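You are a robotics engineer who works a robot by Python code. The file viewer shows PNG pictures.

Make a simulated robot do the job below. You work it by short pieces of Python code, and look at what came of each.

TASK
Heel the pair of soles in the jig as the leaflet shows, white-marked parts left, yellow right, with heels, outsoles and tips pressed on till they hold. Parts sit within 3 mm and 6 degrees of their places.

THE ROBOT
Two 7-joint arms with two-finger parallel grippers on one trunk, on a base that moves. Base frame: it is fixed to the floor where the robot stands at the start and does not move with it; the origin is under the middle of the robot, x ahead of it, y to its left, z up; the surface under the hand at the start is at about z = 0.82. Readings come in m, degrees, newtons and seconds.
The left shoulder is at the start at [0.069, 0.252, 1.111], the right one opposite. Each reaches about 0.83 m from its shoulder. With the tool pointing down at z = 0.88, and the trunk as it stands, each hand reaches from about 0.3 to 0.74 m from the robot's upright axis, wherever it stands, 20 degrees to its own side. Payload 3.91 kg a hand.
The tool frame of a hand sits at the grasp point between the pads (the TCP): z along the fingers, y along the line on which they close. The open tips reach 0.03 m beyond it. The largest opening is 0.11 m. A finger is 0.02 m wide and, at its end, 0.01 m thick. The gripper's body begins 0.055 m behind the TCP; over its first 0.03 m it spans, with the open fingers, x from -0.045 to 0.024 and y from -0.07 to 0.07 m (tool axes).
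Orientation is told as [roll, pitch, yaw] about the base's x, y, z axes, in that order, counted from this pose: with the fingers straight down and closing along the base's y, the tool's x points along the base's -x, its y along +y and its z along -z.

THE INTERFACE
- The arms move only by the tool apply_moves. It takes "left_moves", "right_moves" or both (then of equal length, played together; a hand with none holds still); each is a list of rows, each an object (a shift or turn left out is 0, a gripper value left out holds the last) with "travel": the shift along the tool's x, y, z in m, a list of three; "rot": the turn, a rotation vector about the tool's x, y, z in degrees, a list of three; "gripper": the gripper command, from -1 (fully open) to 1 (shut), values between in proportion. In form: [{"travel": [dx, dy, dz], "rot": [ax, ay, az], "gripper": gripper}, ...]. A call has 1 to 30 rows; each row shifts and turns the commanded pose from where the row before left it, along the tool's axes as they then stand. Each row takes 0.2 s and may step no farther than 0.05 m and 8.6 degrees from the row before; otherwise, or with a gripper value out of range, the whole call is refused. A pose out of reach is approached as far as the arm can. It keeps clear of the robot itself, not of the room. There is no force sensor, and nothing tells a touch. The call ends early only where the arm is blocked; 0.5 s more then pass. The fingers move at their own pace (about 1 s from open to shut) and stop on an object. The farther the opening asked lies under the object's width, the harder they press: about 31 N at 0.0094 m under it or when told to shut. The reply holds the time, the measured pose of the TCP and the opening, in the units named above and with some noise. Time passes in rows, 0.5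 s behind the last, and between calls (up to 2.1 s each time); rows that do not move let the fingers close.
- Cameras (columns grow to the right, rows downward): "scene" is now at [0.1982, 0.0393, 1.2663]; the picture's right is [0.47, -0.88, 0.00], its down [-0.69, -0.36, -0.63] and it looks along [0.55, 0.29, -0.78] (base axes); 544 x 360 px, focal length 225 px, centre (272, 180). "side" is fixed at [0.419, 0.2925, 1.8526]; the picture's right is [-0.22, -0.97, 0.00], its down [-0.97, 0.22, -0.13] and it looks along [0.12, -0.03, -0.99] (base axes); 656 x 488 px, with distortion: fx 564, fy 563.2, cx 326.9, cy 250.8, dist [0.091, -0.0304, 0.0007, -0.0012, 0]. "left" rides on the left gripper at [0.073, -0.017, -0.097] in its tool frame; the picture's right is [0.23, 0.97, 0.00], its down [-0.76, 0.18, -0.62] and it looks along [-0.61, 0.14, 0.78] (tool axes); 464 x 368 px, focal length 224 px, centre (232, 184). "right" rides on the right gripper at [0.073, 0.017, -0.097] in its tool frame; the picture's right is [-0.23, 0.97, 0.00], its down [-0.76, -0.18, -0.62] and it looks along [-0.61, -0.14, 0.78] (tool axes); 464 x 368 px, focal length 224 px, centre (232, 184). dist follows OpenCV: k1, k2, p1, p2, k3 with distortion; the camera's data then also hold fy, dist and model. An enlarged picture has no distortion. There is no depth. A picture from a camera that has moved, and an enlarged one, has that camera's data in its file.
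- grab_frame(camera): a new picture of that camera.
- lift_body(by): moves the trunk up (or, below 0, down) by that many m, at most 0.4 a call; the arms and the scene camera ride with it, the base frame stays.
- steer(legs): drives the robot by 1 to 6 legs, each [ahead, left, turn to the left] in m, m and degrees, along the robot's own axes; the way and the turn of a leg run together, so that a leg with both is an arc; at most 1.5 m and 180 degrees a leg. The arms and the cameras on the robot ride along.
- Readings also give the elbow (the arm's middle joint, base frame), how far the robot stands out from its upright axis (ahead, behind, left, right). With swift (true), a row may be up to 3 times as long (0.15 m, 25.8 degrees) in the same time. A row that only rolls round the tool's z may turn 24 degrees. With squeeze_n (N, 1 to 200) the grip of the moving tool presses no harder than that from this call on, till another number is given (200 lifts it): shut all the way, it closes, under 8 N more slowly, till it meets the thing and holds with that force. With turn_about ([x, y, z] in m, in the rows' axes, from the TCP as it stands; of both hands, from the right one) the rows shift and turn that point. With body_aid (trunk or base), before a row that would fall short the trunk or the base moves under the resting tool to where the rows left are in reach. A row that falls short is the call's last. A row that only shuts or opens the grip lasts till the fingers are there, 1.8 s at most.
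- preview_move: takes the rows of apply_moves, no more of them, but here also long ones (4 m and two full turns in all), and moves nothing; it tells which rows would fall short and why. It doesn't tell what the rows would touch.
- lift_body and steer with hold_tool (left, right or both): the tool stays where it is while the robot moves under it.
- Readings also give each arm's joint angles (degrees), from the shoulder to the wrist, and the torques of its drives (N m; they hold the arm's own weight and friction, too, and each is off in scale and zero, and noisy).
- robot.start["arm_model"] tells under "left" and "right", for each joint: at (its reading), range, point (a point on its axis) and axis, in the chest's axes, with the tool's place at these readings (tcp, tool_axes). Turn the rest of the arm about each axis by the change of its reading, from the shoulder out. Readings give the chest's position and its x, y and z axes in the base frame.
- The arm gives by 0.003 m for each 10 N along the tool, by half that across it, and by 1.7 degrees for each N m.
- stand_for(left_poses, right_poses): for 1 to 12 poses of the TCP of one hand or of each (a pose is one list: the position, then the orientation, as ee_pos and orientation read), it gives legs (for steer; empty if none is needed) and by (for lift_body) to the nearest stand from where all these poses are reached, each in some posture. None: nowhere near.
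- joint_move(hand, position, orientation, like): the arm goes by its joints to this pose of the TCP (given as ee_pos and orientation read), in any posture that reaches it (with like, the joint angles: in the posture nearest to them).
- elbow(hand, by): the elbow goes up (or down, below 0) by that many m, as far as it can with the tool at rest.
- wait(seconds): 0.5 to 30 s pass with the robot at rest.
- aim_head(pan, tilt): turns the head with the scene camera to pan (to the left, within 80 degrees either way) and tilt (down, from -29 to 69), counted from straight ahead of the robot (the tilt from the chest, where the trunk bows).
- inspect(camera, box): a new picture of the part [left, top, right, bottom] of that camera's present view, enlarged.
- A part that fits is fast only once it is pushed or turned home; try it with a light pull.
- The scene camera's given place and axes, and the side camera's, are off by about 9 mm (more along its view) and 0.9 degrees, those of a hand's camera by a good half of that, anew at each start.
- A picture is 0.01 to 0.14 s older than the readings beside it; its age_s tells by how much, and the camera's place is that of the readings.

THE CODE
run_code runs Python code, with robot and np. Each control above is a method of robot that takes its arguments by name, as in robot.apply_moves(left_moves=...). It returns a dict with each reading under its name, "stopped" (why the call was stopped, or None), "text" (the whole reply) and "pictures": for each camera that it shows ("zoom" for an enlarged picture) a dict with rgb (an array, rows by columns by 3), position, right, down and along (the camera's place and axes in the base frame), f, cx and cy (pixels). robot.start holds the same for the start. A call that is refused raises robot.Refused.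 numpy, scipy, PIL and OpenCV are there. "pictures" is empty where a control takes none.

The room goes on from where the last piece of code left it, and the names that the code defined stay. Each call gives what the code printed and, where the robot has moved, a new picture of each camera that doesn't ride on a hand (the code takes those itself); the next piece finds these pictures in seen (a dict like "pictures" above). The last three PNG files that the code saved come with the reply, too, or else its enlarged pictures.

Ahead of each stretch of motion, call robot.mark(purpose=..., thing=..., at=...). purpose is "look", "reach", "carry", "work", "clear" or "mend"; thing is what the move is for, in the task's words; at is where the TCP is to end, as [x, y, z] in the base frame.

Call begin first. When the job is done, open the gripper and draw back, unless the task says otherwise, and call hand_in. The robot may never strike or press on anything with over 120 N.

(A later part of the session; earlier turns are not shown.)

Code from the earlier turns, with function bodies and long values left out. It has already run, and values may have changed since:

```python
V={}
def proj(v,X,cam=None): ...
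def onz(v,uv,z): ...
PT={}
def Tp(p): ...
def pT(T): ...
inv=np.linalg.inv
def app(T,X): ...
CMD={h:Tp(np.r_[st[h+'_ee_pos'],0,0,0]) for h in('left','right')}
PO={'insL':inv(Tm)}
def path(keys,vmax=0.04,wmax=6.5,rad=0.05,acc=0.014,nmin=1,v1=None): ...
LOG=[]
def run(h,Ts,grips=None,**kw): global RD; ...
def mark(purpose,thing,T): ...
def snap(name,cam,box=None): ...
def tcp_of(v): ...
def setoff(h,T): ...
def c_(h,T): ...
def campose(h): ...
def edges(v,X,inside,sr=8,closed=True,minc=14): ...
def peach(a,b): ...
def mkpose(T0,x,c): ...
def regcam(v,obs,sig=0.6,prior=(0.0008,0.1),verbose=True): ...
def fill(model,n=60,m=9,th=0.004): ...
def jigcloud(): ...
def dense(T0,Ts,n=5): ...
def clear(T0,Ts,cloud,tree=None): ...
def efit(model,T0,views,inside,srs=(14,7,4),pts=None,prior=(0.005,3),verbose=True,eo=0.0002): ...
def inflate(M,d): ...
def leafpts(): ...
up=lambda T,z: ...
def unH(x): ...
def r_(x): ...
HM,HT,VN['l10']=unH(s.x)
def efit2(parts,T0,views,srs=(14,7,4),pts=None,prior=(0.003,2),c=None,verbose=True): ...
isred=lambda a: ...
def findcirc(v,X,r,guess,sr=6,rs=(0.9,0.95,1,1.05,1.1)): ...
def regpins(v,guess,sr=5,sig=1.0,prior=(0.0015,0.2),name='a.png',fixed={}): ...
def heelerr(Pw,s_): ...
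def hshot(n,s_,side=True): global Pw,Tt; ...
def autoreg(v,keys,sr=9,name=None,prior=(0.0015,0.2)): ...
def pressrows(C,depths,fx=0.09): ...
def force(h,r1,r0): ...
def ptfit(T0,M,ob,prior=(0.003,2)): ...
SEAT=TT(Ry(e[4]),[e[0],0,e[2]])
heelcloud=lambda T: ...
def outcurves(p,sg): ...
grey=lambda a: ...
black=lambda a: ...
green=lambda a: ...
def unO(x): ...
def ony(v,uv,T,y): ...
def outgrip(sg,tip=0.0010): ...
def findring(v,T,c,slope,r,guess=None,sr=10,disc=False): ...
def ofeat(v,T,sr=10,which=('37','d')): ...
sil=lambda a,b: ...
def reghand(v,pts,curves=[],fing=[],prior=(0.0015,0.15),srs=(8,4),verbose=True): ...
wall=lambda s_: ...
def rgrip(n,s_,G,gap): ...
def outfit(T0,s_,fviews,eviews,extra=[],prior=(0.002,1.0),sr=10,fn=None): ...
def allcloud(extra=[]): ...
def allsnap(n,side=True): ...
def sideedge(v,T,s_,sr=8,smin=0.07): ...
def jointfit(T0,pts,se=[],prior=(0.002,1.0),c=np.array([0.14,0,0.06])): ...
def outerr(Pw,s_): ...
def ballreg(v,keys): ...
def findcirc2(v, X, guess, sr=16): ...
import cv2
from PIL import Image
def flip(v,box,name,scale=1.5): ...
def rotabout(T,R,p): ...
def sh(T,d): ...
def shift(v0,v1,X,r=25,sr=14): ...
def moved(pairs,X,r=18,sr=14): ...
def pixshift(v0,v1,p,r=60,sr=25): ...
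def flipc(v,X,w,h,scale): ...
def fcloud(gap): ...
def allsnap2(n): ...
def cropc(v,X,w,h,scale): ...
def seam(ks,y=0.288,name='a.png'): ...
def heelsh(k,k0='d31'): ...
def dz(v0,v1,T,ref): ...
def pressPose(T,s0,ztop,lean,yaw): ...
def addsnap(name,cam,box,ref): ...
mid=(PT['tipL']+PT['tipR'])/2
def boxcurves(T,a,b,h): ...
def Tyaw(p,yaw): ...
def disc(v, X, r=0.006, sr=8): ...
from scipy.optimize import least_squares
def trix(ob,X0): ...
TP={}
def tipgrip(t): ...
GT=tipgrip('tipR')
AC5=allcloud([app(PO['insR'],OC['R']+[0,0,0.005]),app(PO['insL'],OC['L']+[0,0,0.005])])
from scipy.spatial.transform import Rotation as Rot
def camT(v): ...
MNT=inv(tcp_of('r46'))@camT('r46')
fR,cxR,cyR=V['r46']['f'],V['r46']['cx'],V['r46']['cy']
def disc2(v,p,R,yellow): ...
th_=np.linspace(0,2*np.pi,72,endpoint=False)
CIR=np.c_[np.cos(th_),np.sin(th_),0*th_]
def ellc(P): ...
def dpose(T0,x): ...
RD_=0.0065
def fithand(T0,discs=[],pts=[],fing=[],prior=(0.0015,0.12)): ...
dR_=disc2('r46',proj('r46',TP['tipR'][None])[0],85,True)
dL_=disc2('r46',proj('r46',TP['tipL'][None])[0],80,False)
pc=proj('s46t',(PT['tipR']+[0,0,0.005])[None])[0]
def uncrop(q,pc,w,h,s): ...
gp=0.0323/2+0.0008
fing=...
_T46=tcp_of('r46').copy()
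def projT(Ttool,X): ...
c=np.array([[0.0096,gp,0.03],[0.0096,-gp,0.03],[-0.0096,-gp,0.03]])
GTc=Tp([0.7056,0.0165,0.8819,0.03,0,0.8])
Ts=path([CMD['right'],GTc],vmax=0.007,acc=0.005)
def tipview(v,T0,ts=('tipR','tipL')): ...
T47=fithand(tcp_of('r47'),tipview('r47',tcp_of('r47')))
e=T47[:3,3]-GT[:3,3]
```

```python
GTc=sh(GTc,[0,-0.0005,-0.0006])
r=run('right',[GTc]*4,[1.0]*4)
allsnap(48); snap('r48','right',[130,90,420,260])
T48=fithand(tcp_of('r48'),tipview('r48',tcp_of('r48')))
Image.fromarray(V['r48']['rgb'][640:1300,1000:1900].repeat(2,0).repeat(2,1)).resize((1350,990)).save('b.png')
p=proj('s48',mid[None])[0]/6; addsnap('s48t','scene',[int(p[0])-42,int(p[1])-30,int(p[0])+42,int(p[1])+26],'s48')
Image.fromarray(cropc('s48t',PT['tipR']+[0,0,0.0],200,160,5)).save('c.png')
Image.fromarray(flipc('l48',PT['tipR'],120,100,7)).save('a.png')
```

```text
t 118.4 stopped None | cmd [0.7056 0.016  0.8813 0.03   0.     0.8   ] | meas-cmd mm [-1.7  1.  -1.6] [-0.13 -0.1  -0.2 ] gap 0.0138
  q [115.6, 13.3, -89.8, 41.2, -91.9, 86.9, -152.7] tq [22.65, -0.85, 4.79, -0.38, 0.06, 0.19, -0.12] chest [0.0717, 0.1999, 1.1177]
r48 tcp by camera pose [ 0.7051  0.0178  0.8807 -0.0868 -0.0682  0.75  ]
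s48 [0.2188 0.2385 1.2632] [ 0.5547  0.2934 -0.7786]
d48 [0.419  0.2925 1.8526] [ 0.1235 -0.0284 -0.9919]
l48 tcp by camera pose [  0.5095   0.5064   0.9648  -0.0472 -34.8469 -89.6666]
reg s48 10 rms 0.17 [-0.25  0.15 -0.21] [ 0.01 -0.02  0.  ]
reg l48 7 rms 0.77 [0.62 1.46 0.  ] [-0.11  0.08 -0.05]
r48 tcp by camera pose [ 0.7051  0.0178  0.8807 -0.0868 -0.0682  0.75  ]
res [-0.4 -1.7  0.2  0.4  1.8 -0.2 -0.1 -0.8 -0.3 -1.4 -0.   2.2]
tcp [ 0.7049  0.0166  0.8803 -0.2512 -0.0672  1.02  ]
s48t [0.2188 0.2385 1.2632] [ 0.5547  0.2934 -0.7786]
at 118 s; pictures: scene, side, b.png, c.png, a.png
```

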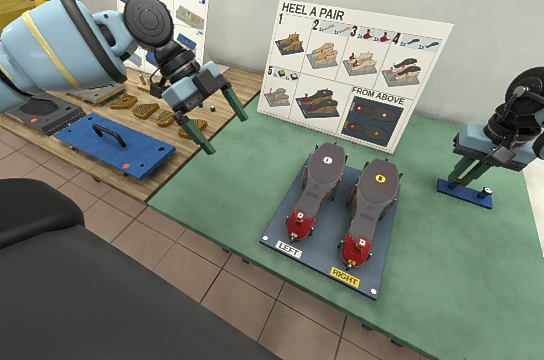

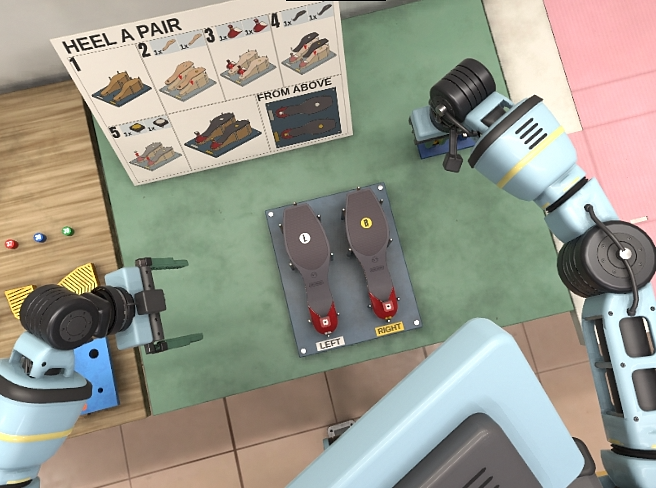

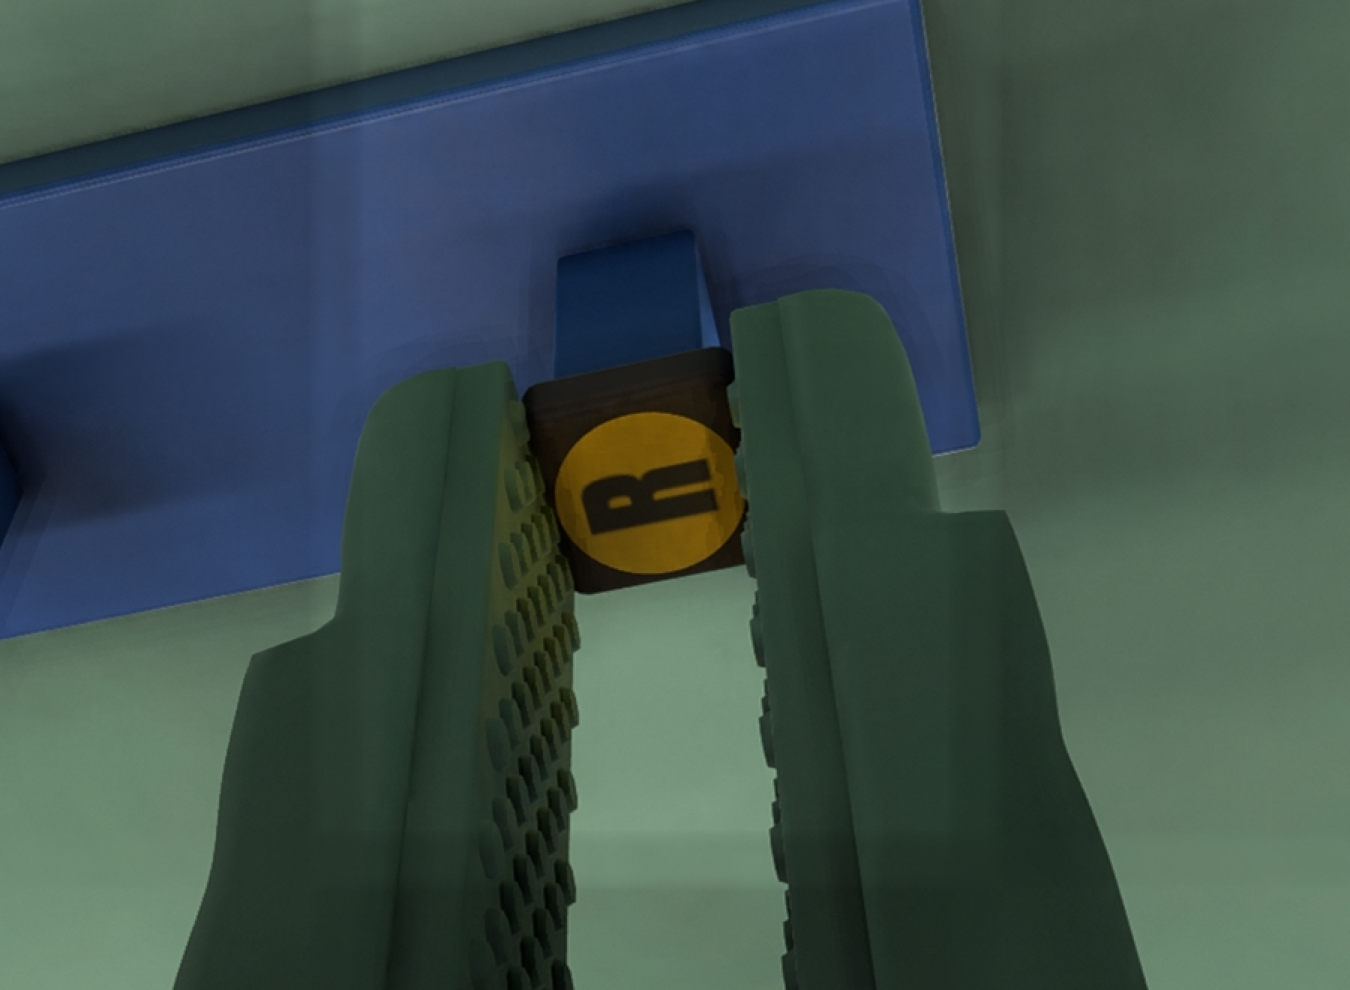

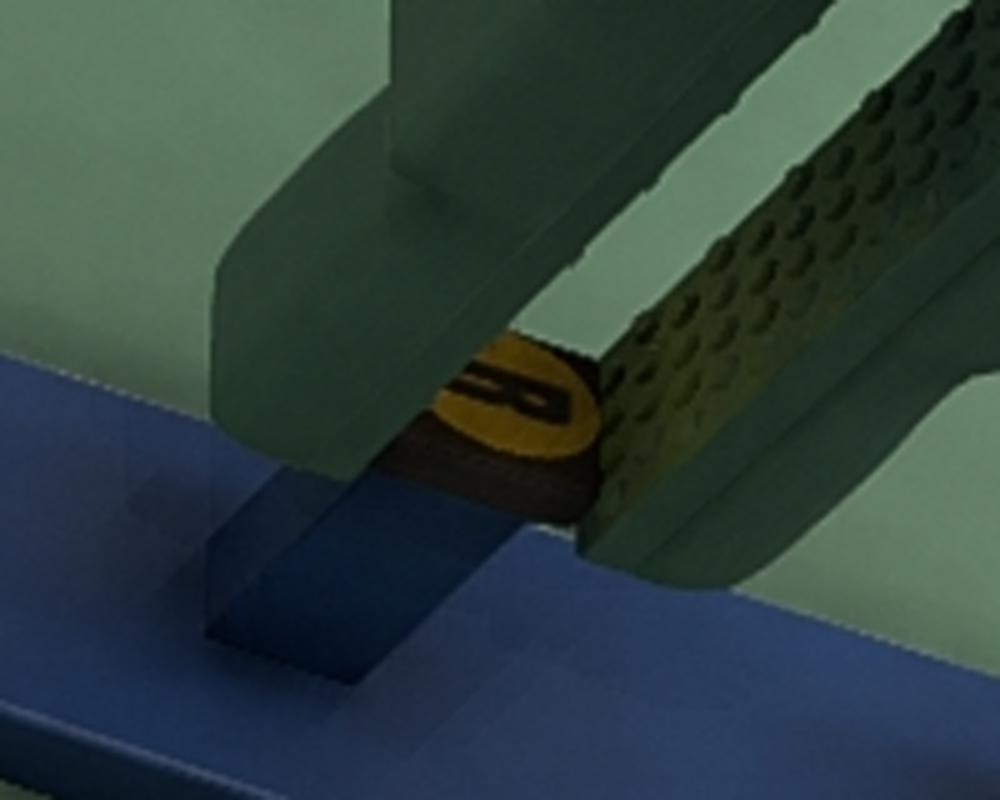

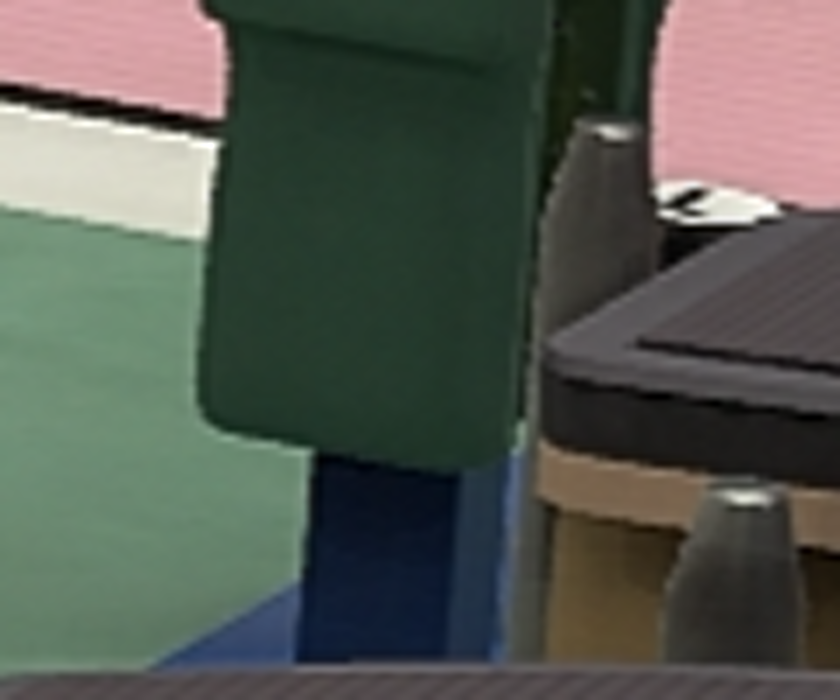

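```python
def holepts(v,X,R=16):
    p=proj(v,X[None])[0]; x0,y0=int(p[0])-R,int(p[1])-R
    a=cv2.resize(V[v]['rgb'][y0:y0+2*R+1,x0:x0+2*R+1].astype(np.float32),None,fx=8,fy=8,interpolation=cv2.INTER_CUBIC)
    ch=a[...,1]; hi=np.percentile(ch,90); lo=ch.min()
    m=(ch<lo+0.55*(hi-lo)).astype(np.uint8)
    n,lb,st,ce=cv2.connectedComponentsWithStats(m)
    c=(p-[x0,y0]+0.5)*8-0.5
    k=min(range(1,n),key=lambda i: np.linalg.norm(ce[i]-c))
    cs,_=cv2.findContours((lb==k).astype(np.uint8),cv2.RETR_EXTERNAL,cv2.CHAIN_APPROX_NONE)
    return (max(cs,key=len).reshape(-1,2)+0.5)/8-0.5+[x0,y0]
def backz(v,Q,z):
    # back-project pixels on the plane z by a local homography
    c=V[v]; X0=np.array(onz(v,Q.mean(0),z)).ravel()[:3]
    G=X0+np.array([[a,b,0] for a in (-0.01,0,0.01) for b in (-0.01,0,0.01)])
    H,_=cv2.findHomography(proj(v,G),G[:,:2]*1000)
    return cv2.perspectiveTransform(Q[None].astype(np.float64),H)[0]/1000
def circfit(P):
    c=P.mean(0); 
    for it in range(3):
        m=(P[:,0]-c[0])<0.0007
        s=least_squares(lambda x: np.linalg.norm(P[m]-x[:2],axis=1)-x[2],[c[0],c[1],0.002],x_scale=1e-3); c=s.x[:2]
    return s.x,(P[:,0].max()-c[0])
HO={}
for s_ in 'RL':
    X=app(PO['ins'+s_]@SEAT,HM['hole'][None])[0]; print(s_,X)
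    for v in ['d48','s48','d46','s46']:
        Q=holepts(v,X)
        print(v,[ (z,np.round(circfit(backz(v,Q,z))[0]*1e3,2).tolist()) for z in (0.9030,0.9036)],round(circfit(backz(v,Q,0.903))[1]*1e3,2))
dq,dA=disc2('r48',projT(T48,TP['tipR'])[0],85,True); print(dq,dA)
def inhand(dq,z):
    s=least_squares(lambda x: ellc(projT(np.eye(4),np.array([x[0],x[1],z])+RD_*CIR))[0]-dq,[0,0],jac=lambda x: np.array([(ellc(projT(np.eye(4),np.array([x[0]+a,x[1]+b,z])+RD_*CIR))[0]-ellc(projT(np.eye(4),np.array([x[0]-a,x[1]-b,z])+RD_*CIR))[0])/4e-5 for a,b in ((2e-5,0),(0,2e-5))]).T)
    return np.r_[s.x,z]
print(inhand(dq,0.0257),inhand(dq,0.0261))
```

```text
R [0.4279 0.1777 0.903 ]
d48 [(0.903, [428.19, 177.66, 1.88]), (0.9036, [428.19, 177.73, 1.88])] 1.34
s48 [(0.903, [427.86, 177.61, 1.84]), (0.9036, [427.51, 177.71, 1.84])] 1.25
d46 [(0.903, [428.19, 177.66, 1.88]), (0.9036, [428.19, 177.73, 1.88])] 1.34
s46 [(0.903, [427.87, 177.65, 1.84]), (0.9036, [427.52, 177.75, 1.84])] 1.27
L [0.4264 0.2872 0.9028]
d48 [(0.903, [426.69, 287.42, 1.9]), (0.9036, [426.68, 287.42, 1.89])] 1.3
s48 [(0.903, [426.26, 287.42, 1.82]), (0.9036, [425.92, 287.34, 1.82])] 1.26
d46 [(0.903, [426.68, 287.42, 1.9]), (0.9036, [426.68, 287.42, 1.89])] 1.3
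s46 [(0.903, [426.31, 287.45, 1.84]), (0.9036, [425.97, 287.36, 1.83])] 1.23
[1432.8271  968.0941] 10740.40625
[-0.0005 -0.0002  0.0257] [-0.0008 -0.0003  0.0261]
at 118 s; pictures: none, as the robot has not moved
```

```python
HO={'R':np.array([0.42815,0.17765,0.9026]),'L':np.array([0.42665,0.2874,0.9025])}
IH=np.array([-0.0006,-0.0001,0.0259])
def tipseat(s_,IH):
    T=Tp([0,0,0,0,0,0.8]); T[:3,3]=HO[s_]+[0,0,0.005]-T[:3,:3]@IH; return T
ST=tipseat('R',IH); print(pT(ST))
HOV=sh(ST,[0.0004,-0.0003,0.016])
C0=CMD['right'].copy()
L1=[sh(C0,[0,0,z]) for z in (0.003,0.008,0.016)]
K1=sh(C0,[0,0,0.045])
K2=sh(HOV,[0.12,-0.09,0.022])
K3=sh(HOV,[0,0,0.022])
Ts=L1+path([L1[-1],K1,K2,K3,HOV],vmax=0.045,rad=0.02,acc=0.013)
for T in Ts: print(pT(T))
tipcloud=np.vstack([fcloud(0.014),[[0,0,0.039],[0.007,0,0.031],[-0.007,0,0.031]]])
print(clear(C0,Ts,tipcloud,AC5))
```

```text
[0.4275 0.1777 0.9335 0.     0.     0.8   ]
[0.7056 0.016  0.8843 0.03   0.     0.8   ]
[0.7056 0.016  0.8893 0.03   0.     0.8   ]
[0.7056 0.016  0.8973 0.03   0.     0.8   ]
[0.7056 0.016  0.9056 0.03   0.     0.8   ]
[0.6999 0.0186 0.9242 0.0289 0.     0.8   ]
[0.6732 0.0307 0.9356 0.0238 0.     0.8   ]
[0.6371 0.0471 0.946  0.017  0.     0.8   ]
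[0.6009 0.0634 0.9563 0.0101 0.     0.8   ]
[0.5648 0.0798 0.9667 0.0032 0.     0.8   ]
[0.5302 0.1007 0.9715 0.     0.     0.8   ]
[0.4974 0.1253 0.9715 0.     0.     0.8   ]
[0.4646 0.1499 0.9715 0.     0.     0.8   ]
[0.4391 0.1691 0.971  0.     0.     0.8   ]
[0.4284 0.1771 0.9577 0.     0.     0.8   ]
[0.4279 0.1774 0.9495 0.     0.     0.8   ]
[133.4 133.4 133.4 133.4 129.  107.8  81.3  66.1  55.1  44.4  40.3  37.8  23.   11.2   6.7]
at 118 s; pictures: none, as the robot has not moved
```

```python
mark('carry','yellow-marked tip',ST)
r=run('right',Ts+[HOV,HOV])
def tipsnap(n,s_):
    allsnap(n); snap('r%d'%n,'right',[110,20,400,210])
    addsnap('l%db'%n,'left',[130,140,230,230],'l%d'%n)
    Image.fromarray(V['r%d'%n]['rgb'][400:1200,950:1950]).resize((1400,1120),Image.BICUBIC).save('b.png')
    Image.fromarray(flipc('l%db'%n,HO[s_]+[0,0,0.008],200,170,6)).save('a.png')
    Image.fromarray(np.hstack([cropc(k%n,HO[s_],220,220,3.4) for k in ('s%d','d%d')])).save('c.png')
tipsnap(49,'R')
print(pixshift('r48','r49',dq,40,15))
```

```text
t 121.9 stopped None | cmd [0.4279 0.1774 0.9495 0.     0.     0.8   ] | meas-cmd mm [-1.4  2.4 -1.9] [ 0.  -0.1 -0.2] gap 0.0138
  q [122.3, 18.2, -88.3, 111.4, -86.4, 91.5, -87.5] tq [16.92, -1.07, 7.51, -1.17, 0.07, 0.34, -0.11] chest [0.0711, 0.1995, 1.1171]
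r49 tcp by camera pose [ 0.4283  0.1783  0.947  -0.044   0.0506  0.7379]
s49 [0.2185 0.2386 1.2642] [ 0.5547  0.2934 -0.7786]
d49 [0.419  0.2925 1.8526] [ 0.1235 -0.0284 -0.9919]
l49 tcp by camera pose [  0.5095   0.5064   0.9649  -0.0445 -34.8505 -89.6721]
reg s49 6 rms 0.15 [-0.03  0.01 -0.1 ] [-0.01  0.01 -0.  ]
reg l49 8 rms 0.61 [ 0.81  1.36 -0.18] [-0.11  0.09 -0.07]
r49 tcp by camera pose [ 0.4283  0.1783  0.947  -0.044   0.0506  0.7379]
l49b tcp by camera pose [  0.5095   0.5064   0.9649  -0.0445 -34.8505 -89.6721]
[-0.01  0.05  0.96]
at 122 s; pictures: scene, side, b.png, a.png, c.png
```

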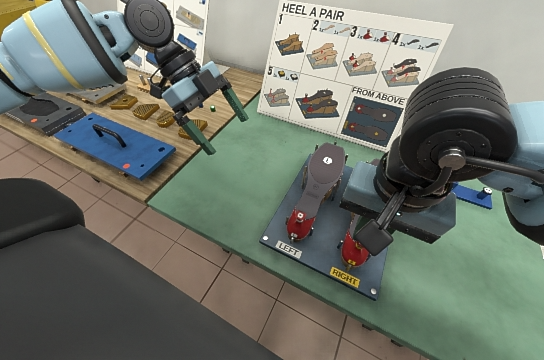

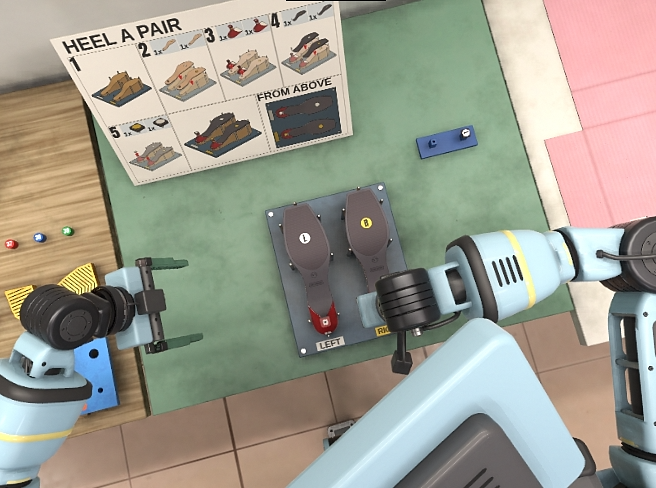

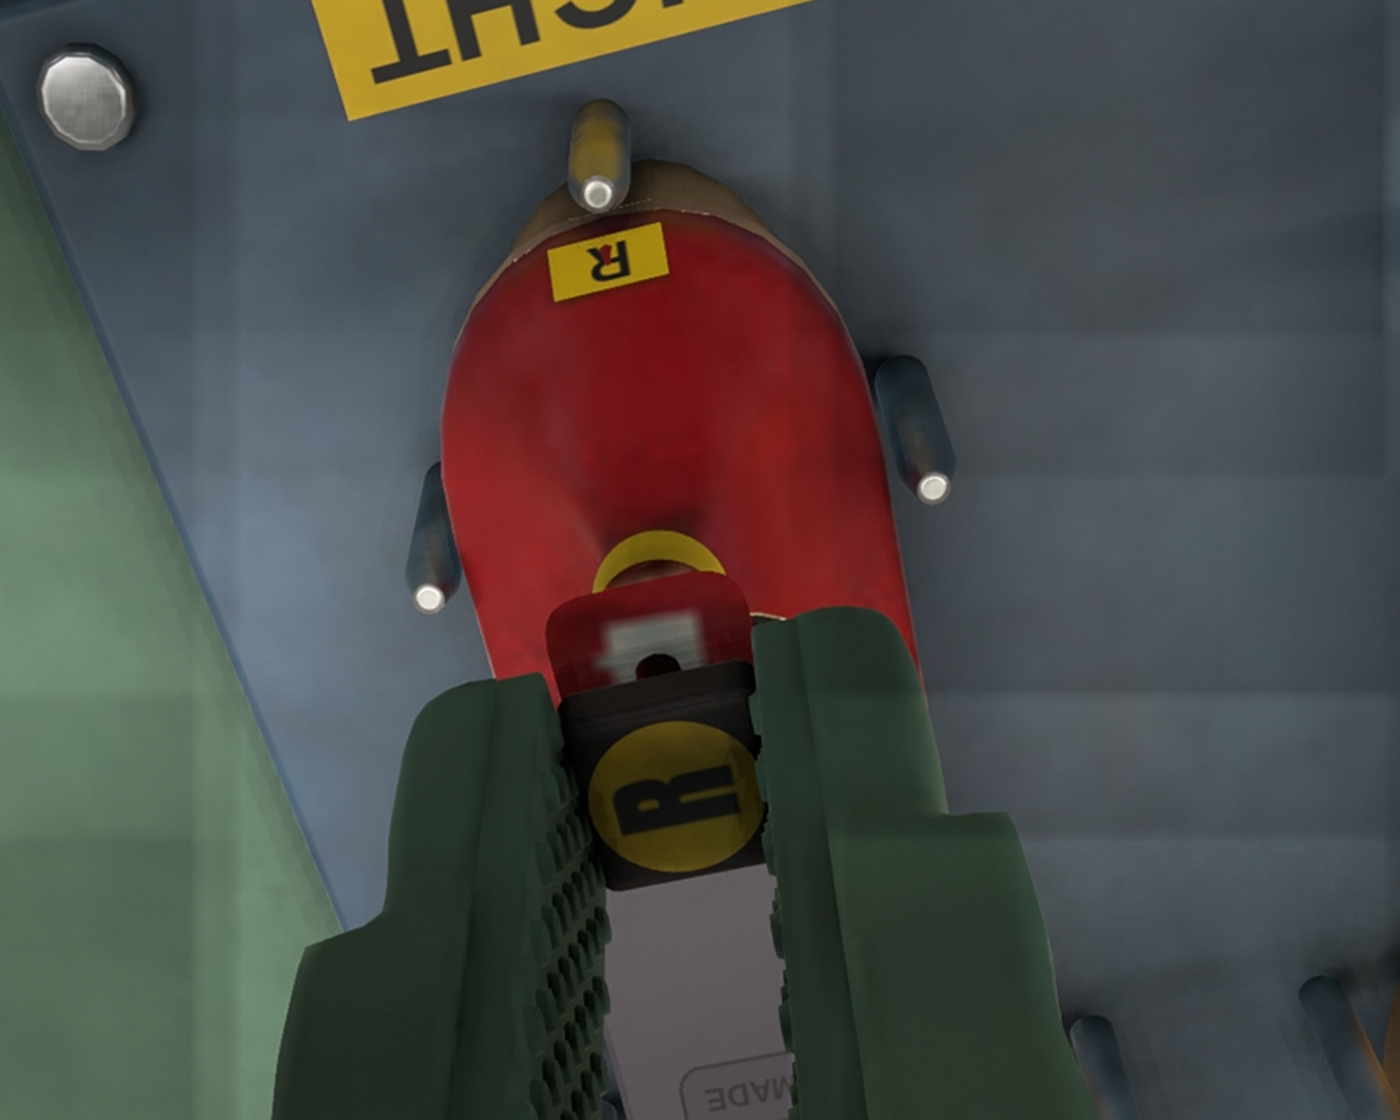

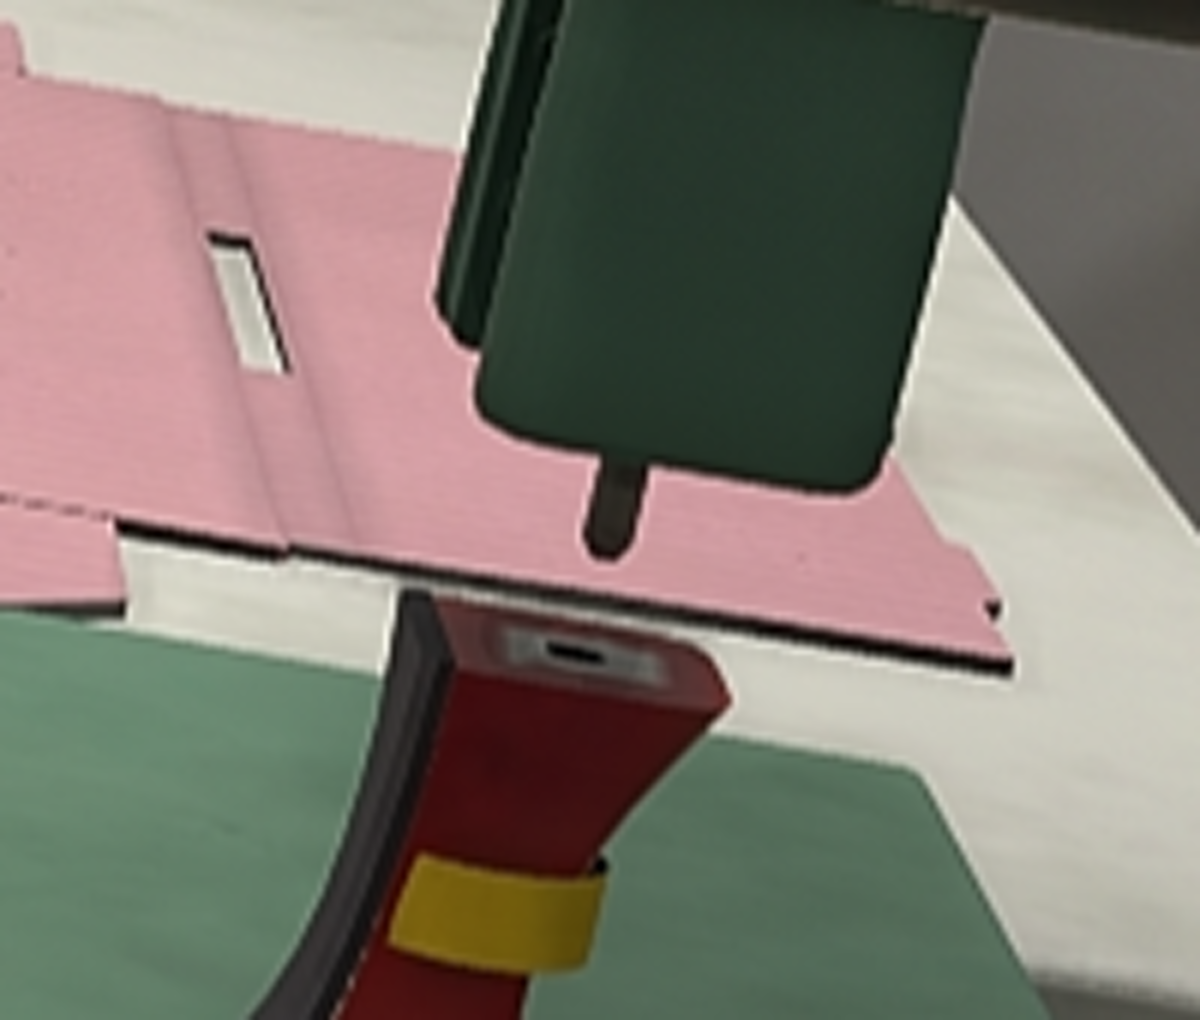

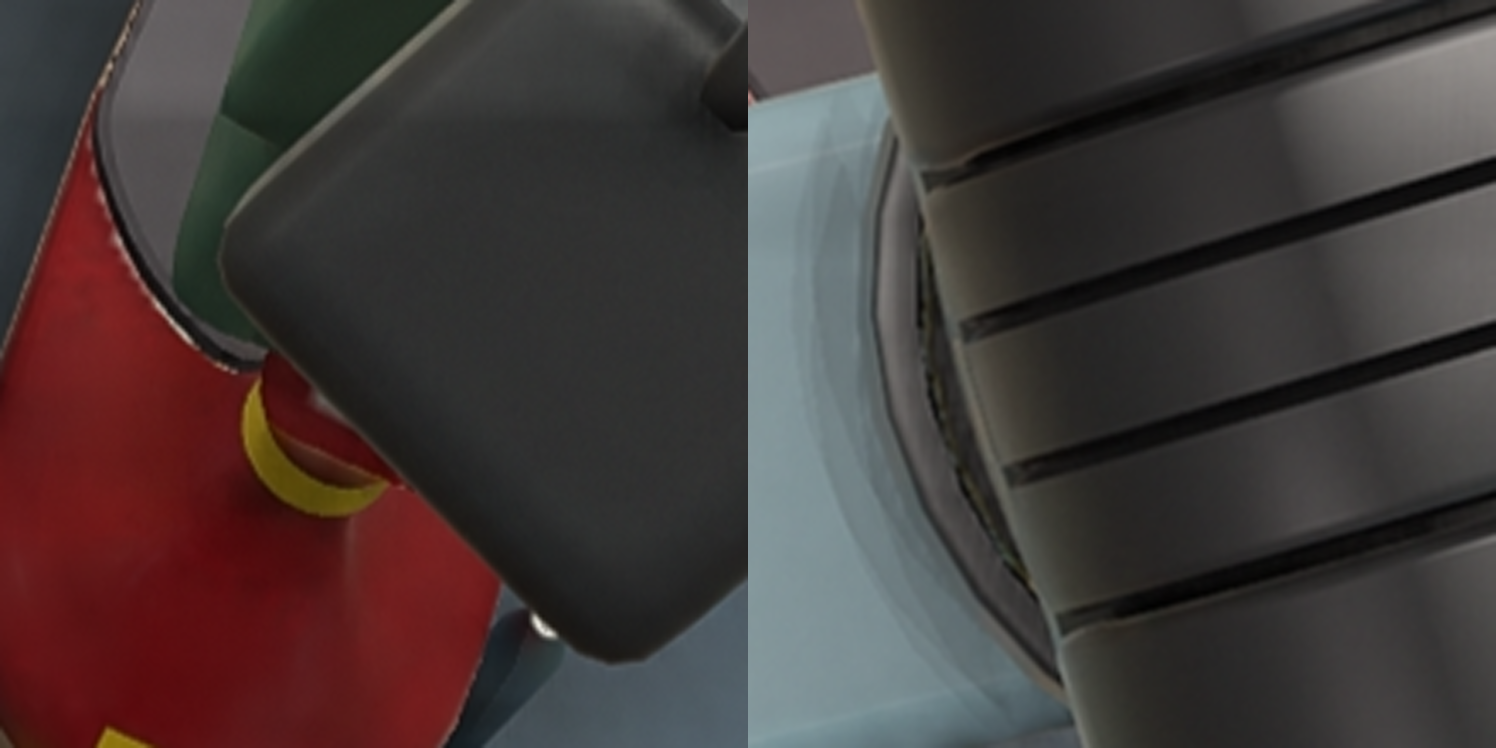

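```python
def bpx(q): return (np.array(q)+0.5)/1.4-0.5+[950,400]
def brightc(v,p,R=14):
    x0,y0=int(p[0])-R,int(p[1])-R
    a=cv2.resize(V[v]['rgb'][y0:y0+2*R+1,x0:x0+2*R+1].astype(np.float32).mean(2),None,fx=4,fy=4,interpolation=cv2.INTER_CUBIC)
    m=(a>0.5*(np.percentile(a,95)+np.percentile(a,35))).astype(np.uint8)
    cs,_=cv2.findContours(m,cv2.RETR_EXTERNAL,cv2.CHAIN_APPROX_NONE); M=cv2.moments(cv2.convexHull(max(cs,key=cv2.contourArea)))
    return (np.array([M['m10'],M['m01']])/M['m00']+0.5)/4-0.5+[x0,y0]
P49=[(PT[k],brightc('r49',bpx(q))) for k,q in (('Rh0',(598,192)),('Rh_l',(933,487)),('Rh_r',(429,597)))]
print(P49)
T49=fithand(tcp_of('r49'),pts=P49)
hc=projT(T49,HO['R']+0.00187*CIR)
def drawr(v,curves,c,R,s,name):
    a=cv2.getRectSubPix(V[v]['rgb'],(2*R+1,2*R+1),tuple(map(float,c))); a=cv2.resize(np.clip(a*1.8,0,255).astype(np.uint8),None,fx=s,fy=s,interpolation=cv2.INTER_CUBIC)
    for i,P in enumerate(curves):
        for p in P: cv2.circle(a,tuple(np.round(((p-c+R)+0.5)*s-0.5).astype(int).tolist()),1,[(255,0,255),(0,255,255),(255,255,0)][i%3],-1)
    Image.fromarray(a).save(name)
ax_=projT(T49,app(T49,np.array([[IH[0],IH[1],z] for z in np.arange(0.026,0.05,0.001)])))
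drawr('r49',[hc[::3],ax_,projT(T49,app(T49,IH+RD_*CIR[::3]))],hc.mean(0)+[0,30],110,5,'b.png')
def lpx(q,v,X,w=200,h=170,s=6):
    q=np.array([w*s-1-q[0],h*s-1-q[1]]); return uncrop(q,proj(v,np.atleast_2d(X))[0],w,h,s)
Xc=HO['R']+[0,0,0.008]
def onY(v,q,y,X0):
    s=least_squares(lambda x: proj(v,np.array([[x[0],y,x[1]]]))[0]-q,[X0[0],X0[2]],x_scale=1e-3); return s.x
yy=app(T49,IH[None])[0]
print('tip centre',yy,'hole',HO['R'])
print('hole l',onY('l49b',lpx((570,653),'l49b',Xc),HO['R'][1],Xc))
for q in [(606,560),(609,535),(622,468)]: print('pin',onY('l49b',lpx(q,'l49b',Xc),yy[1],Xc))
```

```text
[(array([0.4033, 0.1774, 0.8546]), array([1376.4913,  537.9851])), (array([0.4364, 0.2042, 0.8606]), array([1616.2791,  747.5957])), (array([0.4371, 0.1515, 0.8604]), array([1255.9695,  826.5167]))]
res [ 0.1 -0.1  0.1  0.1 -0.2  0.  -0.4  0.3  0.3  0.1  0.  -0.1]
tcp [ 0.4277  0.1787  0.9475 -0.0375  0.0551  0.7244]
tip centre [0.4283 0.1786 0.9216] hole [0.4281 0.1777 0.9026]
hole l [0.4279 0.9024]
pin [0.4273 0.9081]
pin [0.4275 0.9095]
pin [0.4276 0.9133]
at 122 s; pictures: b.png
```

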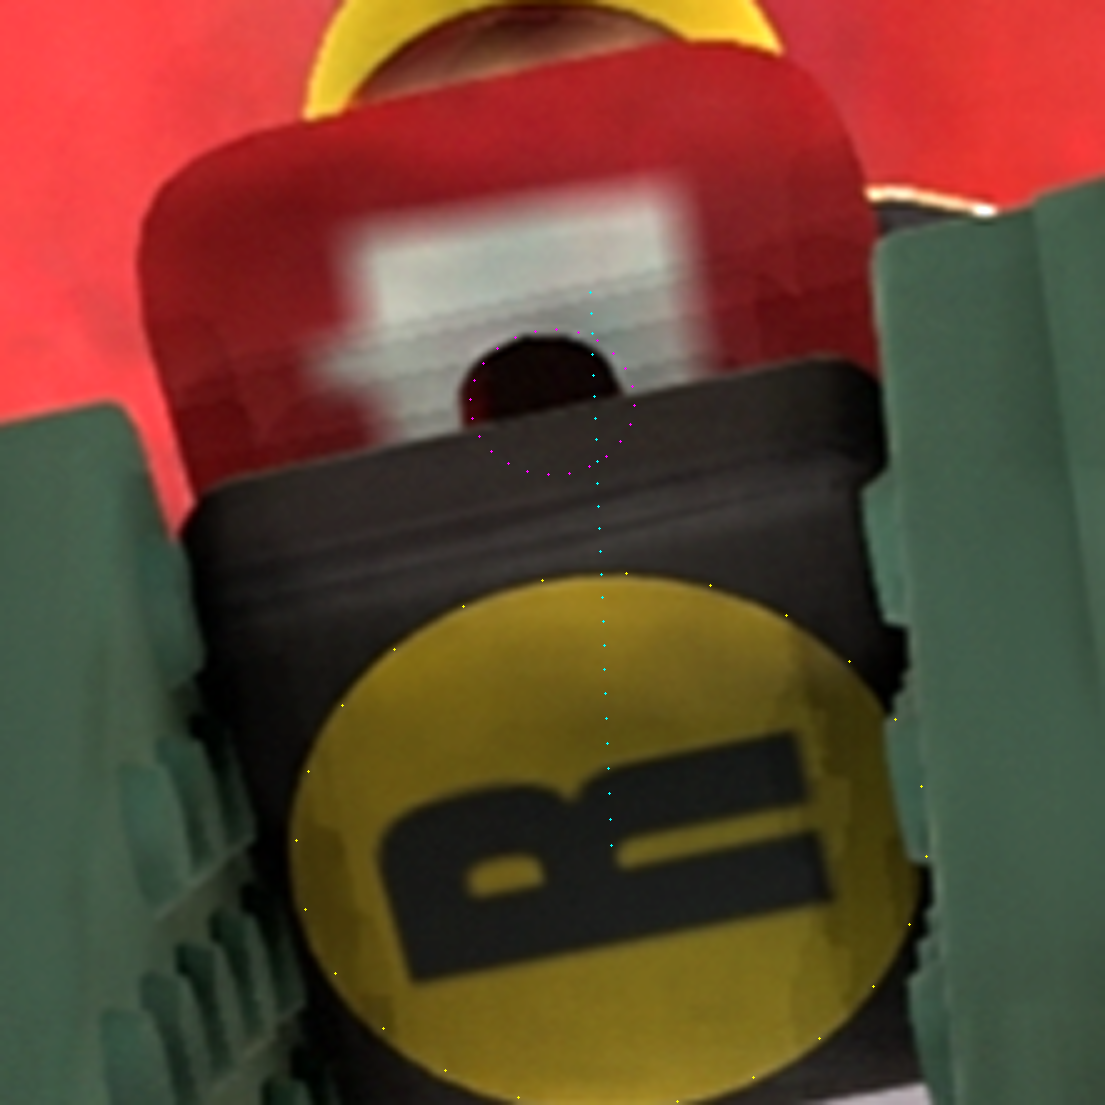

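```python
C0=CMD['right'].copy()
Ts=[sh(C0,[0.0002,-0.0007,-0.0022]),sh(C0,[0.0003,-0.001,-0.0045])]
r=run('right',Ts)
tipsnap(50,'R')
def pinsview(v,s_):
    T0=tcp_of(v)
    return [(PT[k],brightc(v,brightc(v,projT(T0,PT[k])[0],30))) for k in (s_+'h0',s_+'h_l',s_+'h_r')]
P50=pinsview('r50','R'); T50=fithand(tcp_of('r50'),pts=P50)
print('moved',np.round((T50[:3,3]-T49[:3,3])*1e3,2), np.round((app(T50,np.array([[0,0,0.039]]))-app(T49,np.array([[0,0,0.039]])))*1e3,2))
```

```text
t 122.6 stopped None | cmd [0.4282 0.1764 0.945  0.     0.     0.8   ] | meas-cmd mm [-0.4  1.9 -2.4] [-0.1 -0.2  0. ] gap 0.0138
  q [121.9, 18.5, -88.5, 111.5, -86.8, 91.3, -87.7] tq [16.17, 0.0, 7.4, -0.7, 0.0, 0.21, -0.15] chest [0.0711, 0.1994, 1.1171]
r50 tcp by camera pose [ 0.4282  0.178   0.9439 -0.0638  0.0275  0.8076]
s50 [0.2185 0.2385 1.2641] [ 0.5546  0.2934 -0.7786]
d50 [0.419  0.2925 1.8526] [ 0.1235 -0.0284 -0.9919]
l50 tcp by camera pose [  0.5095   0.5064   0.9648  -0.0478 -34.8505 -89.6694]
reg s50 6 rms 0.17 [-0.07  0.07 -0.08] [ 0.   -0.    0.02]
reg l50 8 rms 0.73 [ 0.59  1.45 -0.07] [-0.12  0.07 -0.05]
r50 tcp by camera pose [ 0.4282  0.178   0.9439 -0.0638  0.0275  0.8076]
l50b tcp by camera pose [  0.5095   0.5064   0.9648  -0.0478 -34.8505 -89.6694]
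res [ 0.3 -0.2 -0.   0.3 -0.3 -0.2  0.  -0.2  0.4  0.1 -0.  -0.4]
tcp [ 0.4282  0.1777  0.9445 -0.0549  0.0249  0.7635]
moved [ 0.51 -1.05 -3.02] [[ 0.53 -1.06 -3.02]]
at 123 s; pictures: scene, side, b.png, a.png, c.png
```

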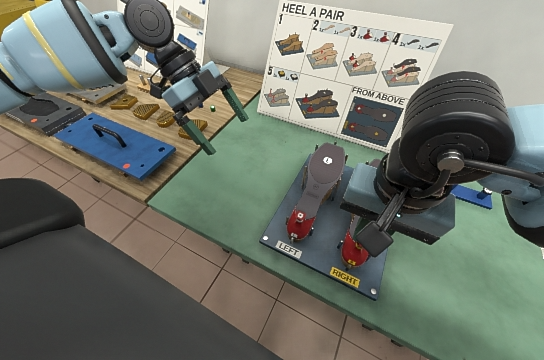

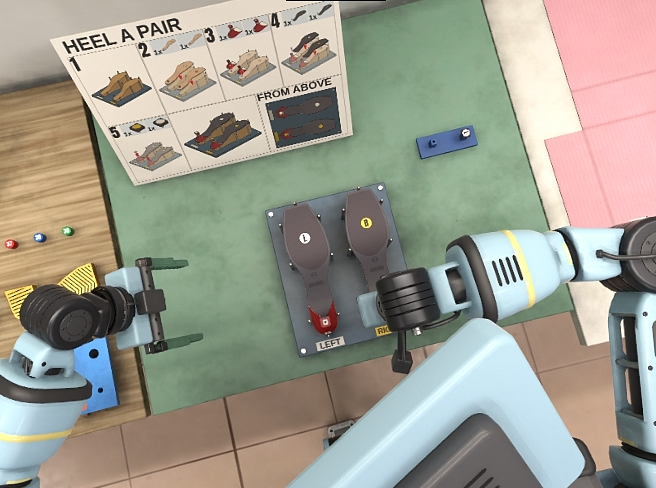

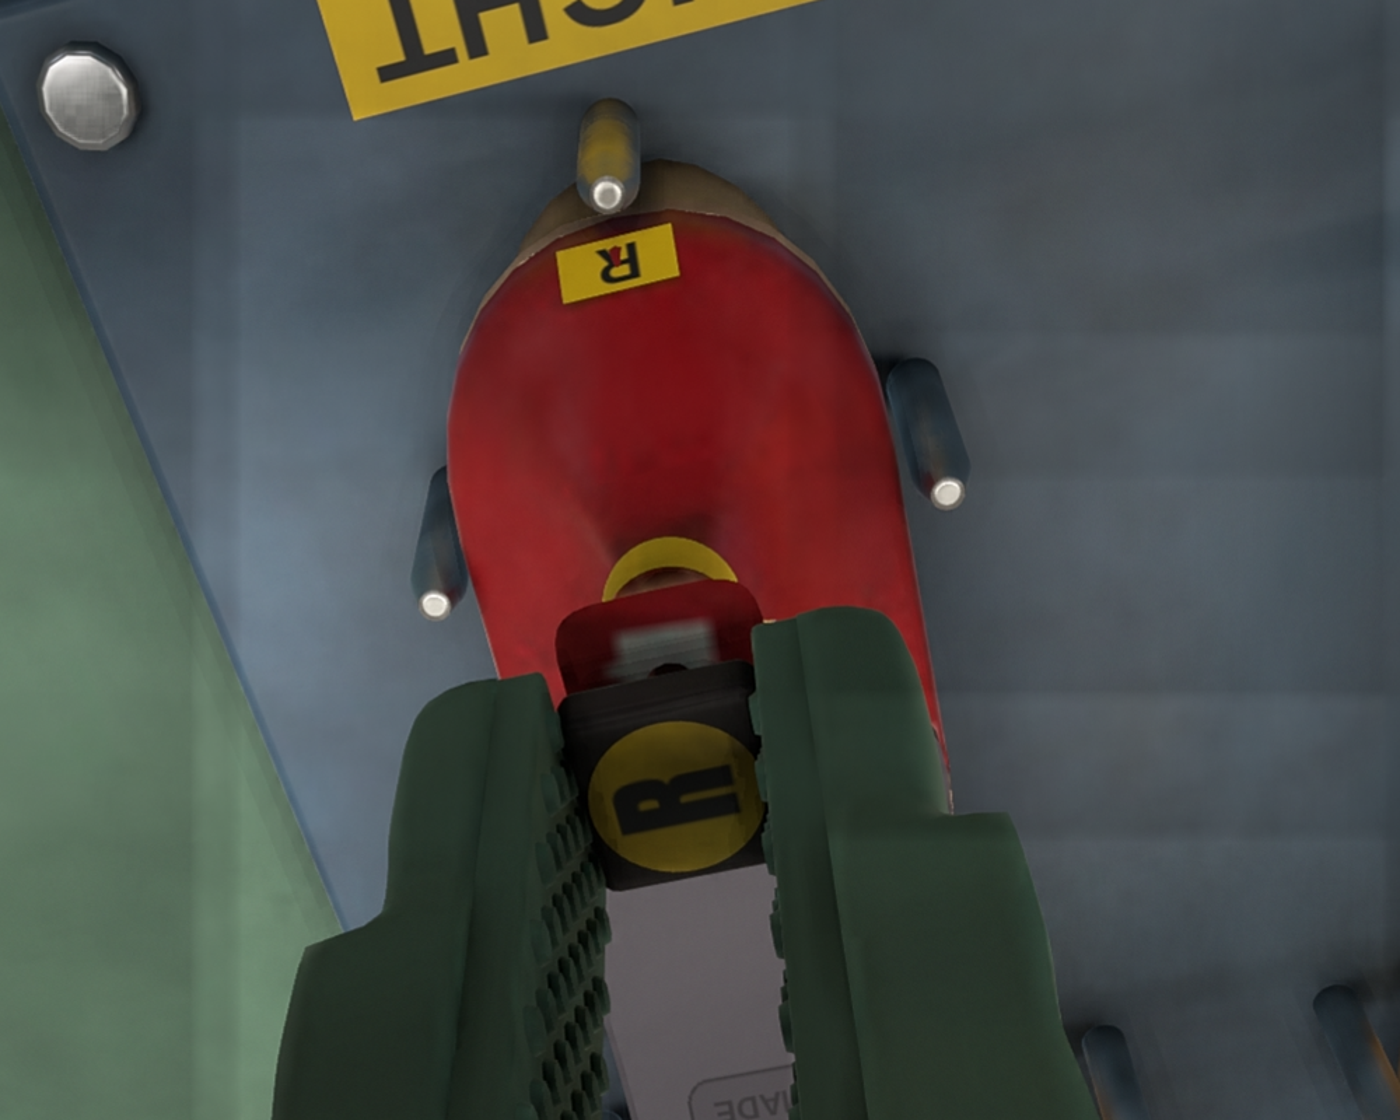

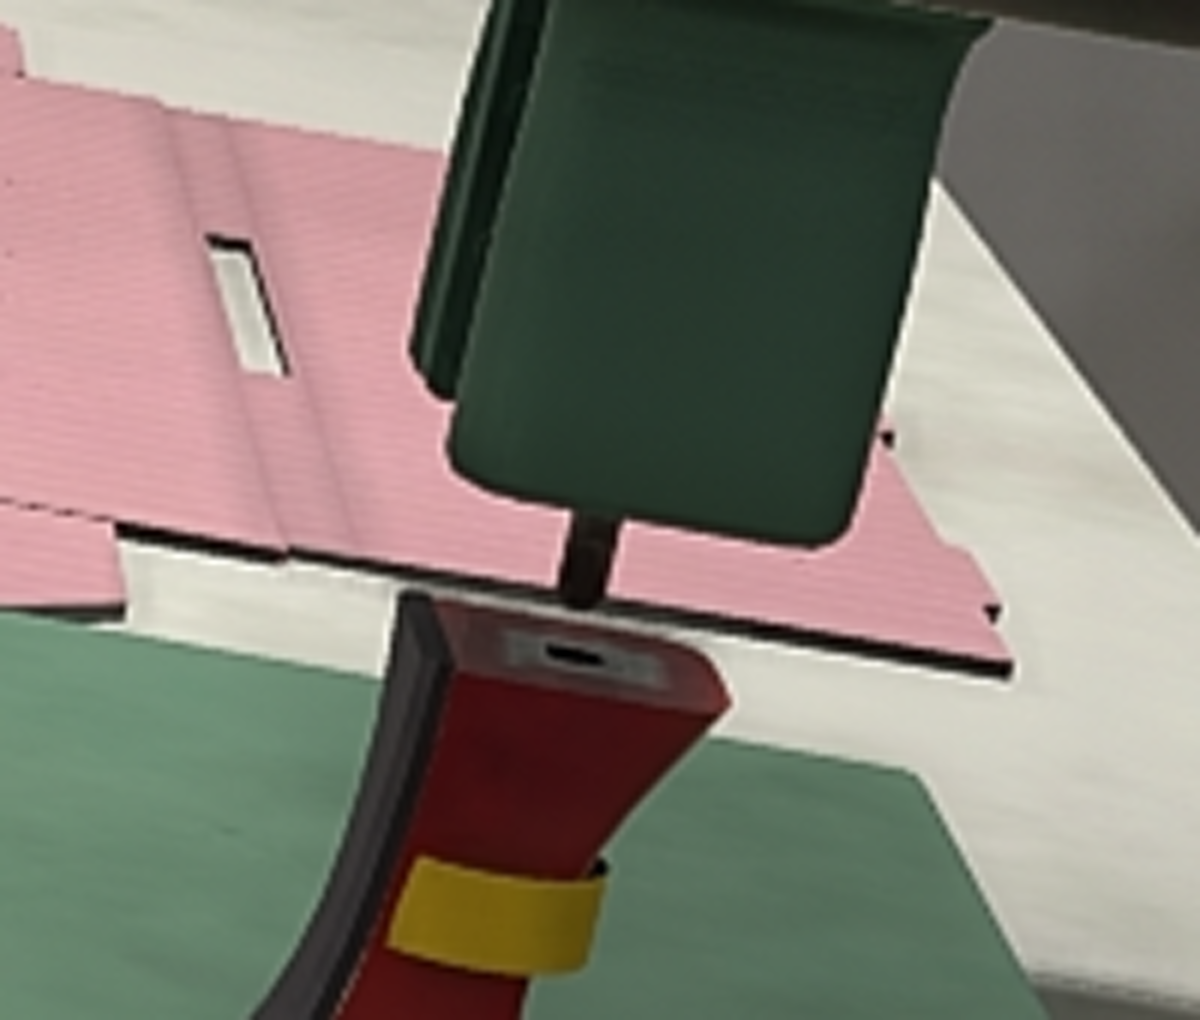

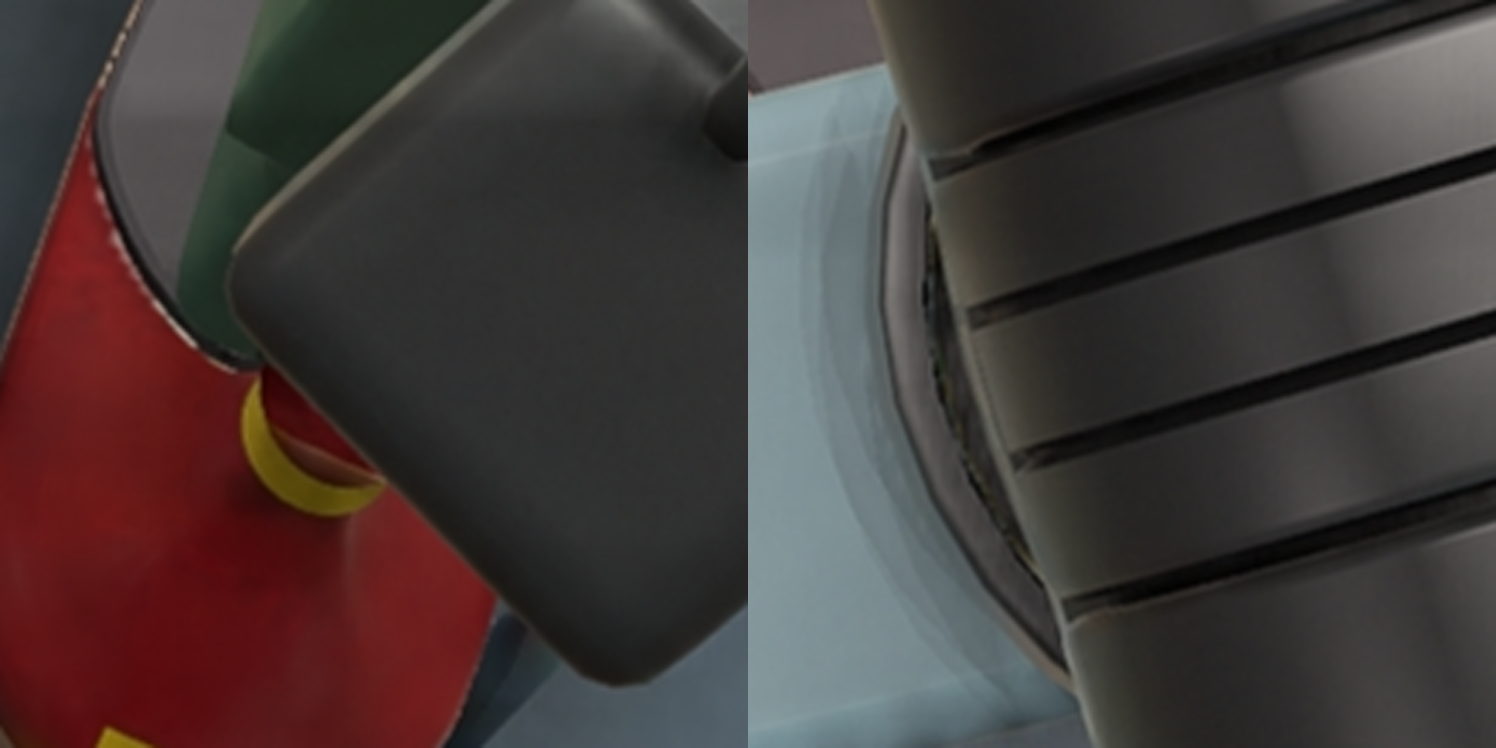

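```python
C0=CMD['right'].copy()
Ts=[sh(C0,[-0.0001,0,-d]) for d in (0.003,0.006,0.009,0.011)]
r=run('right',Ts)
CS_tR=CMD['right'].copy()
print(force('right',LOG[-1][2],LOG[-2][2]))
tipsnap(51,'R')
T51=fithand(tcp_of('r51'),pts=pinsview('r51','R'))
print('moved',np.round((T51[:3,3]-T50[:3,3])*1e3,2), pixshift('r50','r51',dq,40,15))
```

```text
t 123.7 stopped None | cmd [0.4281 0.1764 0.934  0.     0.     0.8   ] | meas-cmd mm [-1.2  0.7  5. ] [ 0.2 -0.3  0. ] gap 0.0138
  q [121.4, 18.7, -88.9, 111.9, -87.7, 90.7, -87.6] tq [12.95, 0.66, 3.55, -0.28, 0.16, 0.63, -0.04] chest [0.0706, 0.1997, 1.1172]
(array([-0.7606, -2.8545, -9.6299]), array([ 0.3384,  0.0094,  0.3268, -0.0141, -0.0014, -0.0006,  0.    ]), array([-3.22,  0.66, -3.85,  0.42,  0.16,  0.42,  0.11]))
r51 tcp by camera pose [ 0.4273  0.1767  0.9387  0.2262 -0.3934  0.7831]
s51 [0.2179 0.2388 1.2643] [ 0.555   0.2933 -0.7784]
d51 [0.419  0.2925 1.8526] [ 0.1235 -0.0284 -0.9919]
l51 tcp by camera pose [  0.509    0.5067   0.9648  -0.0163 -34.8596 -89.6785]
reg s51 6 rms 0.18 [-0.23  0.03 -0.01] [ 0.   -0.    0.02]
reg l51 8 rms 0.70 [ 0.62  1.14 -0.17] [-0.14  0.07 -0.06]
r51 tcp by camera pose [ 0.4273  0.1767  0.9387  0.2262 -0.3934  0.7831]
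l51b tcp by camera pose [  0.509    0.5067   0.9648  -0.0163 -34.8596 -89.6785]
res [ 0.1 -0.2 -0.   0.2 -0.1  0.1  0.1  0.2  0.5  0.1 -0.  -0.1]
tcp [ 0.4275  0.177   0.9394  0.233  -0.3977  0.7661]
moved [-0.73 -0.64 -5.05] [0.07 0.04 1.  ]
at 124 s; pictures: scene, side, b.png, a.png, c.png
```

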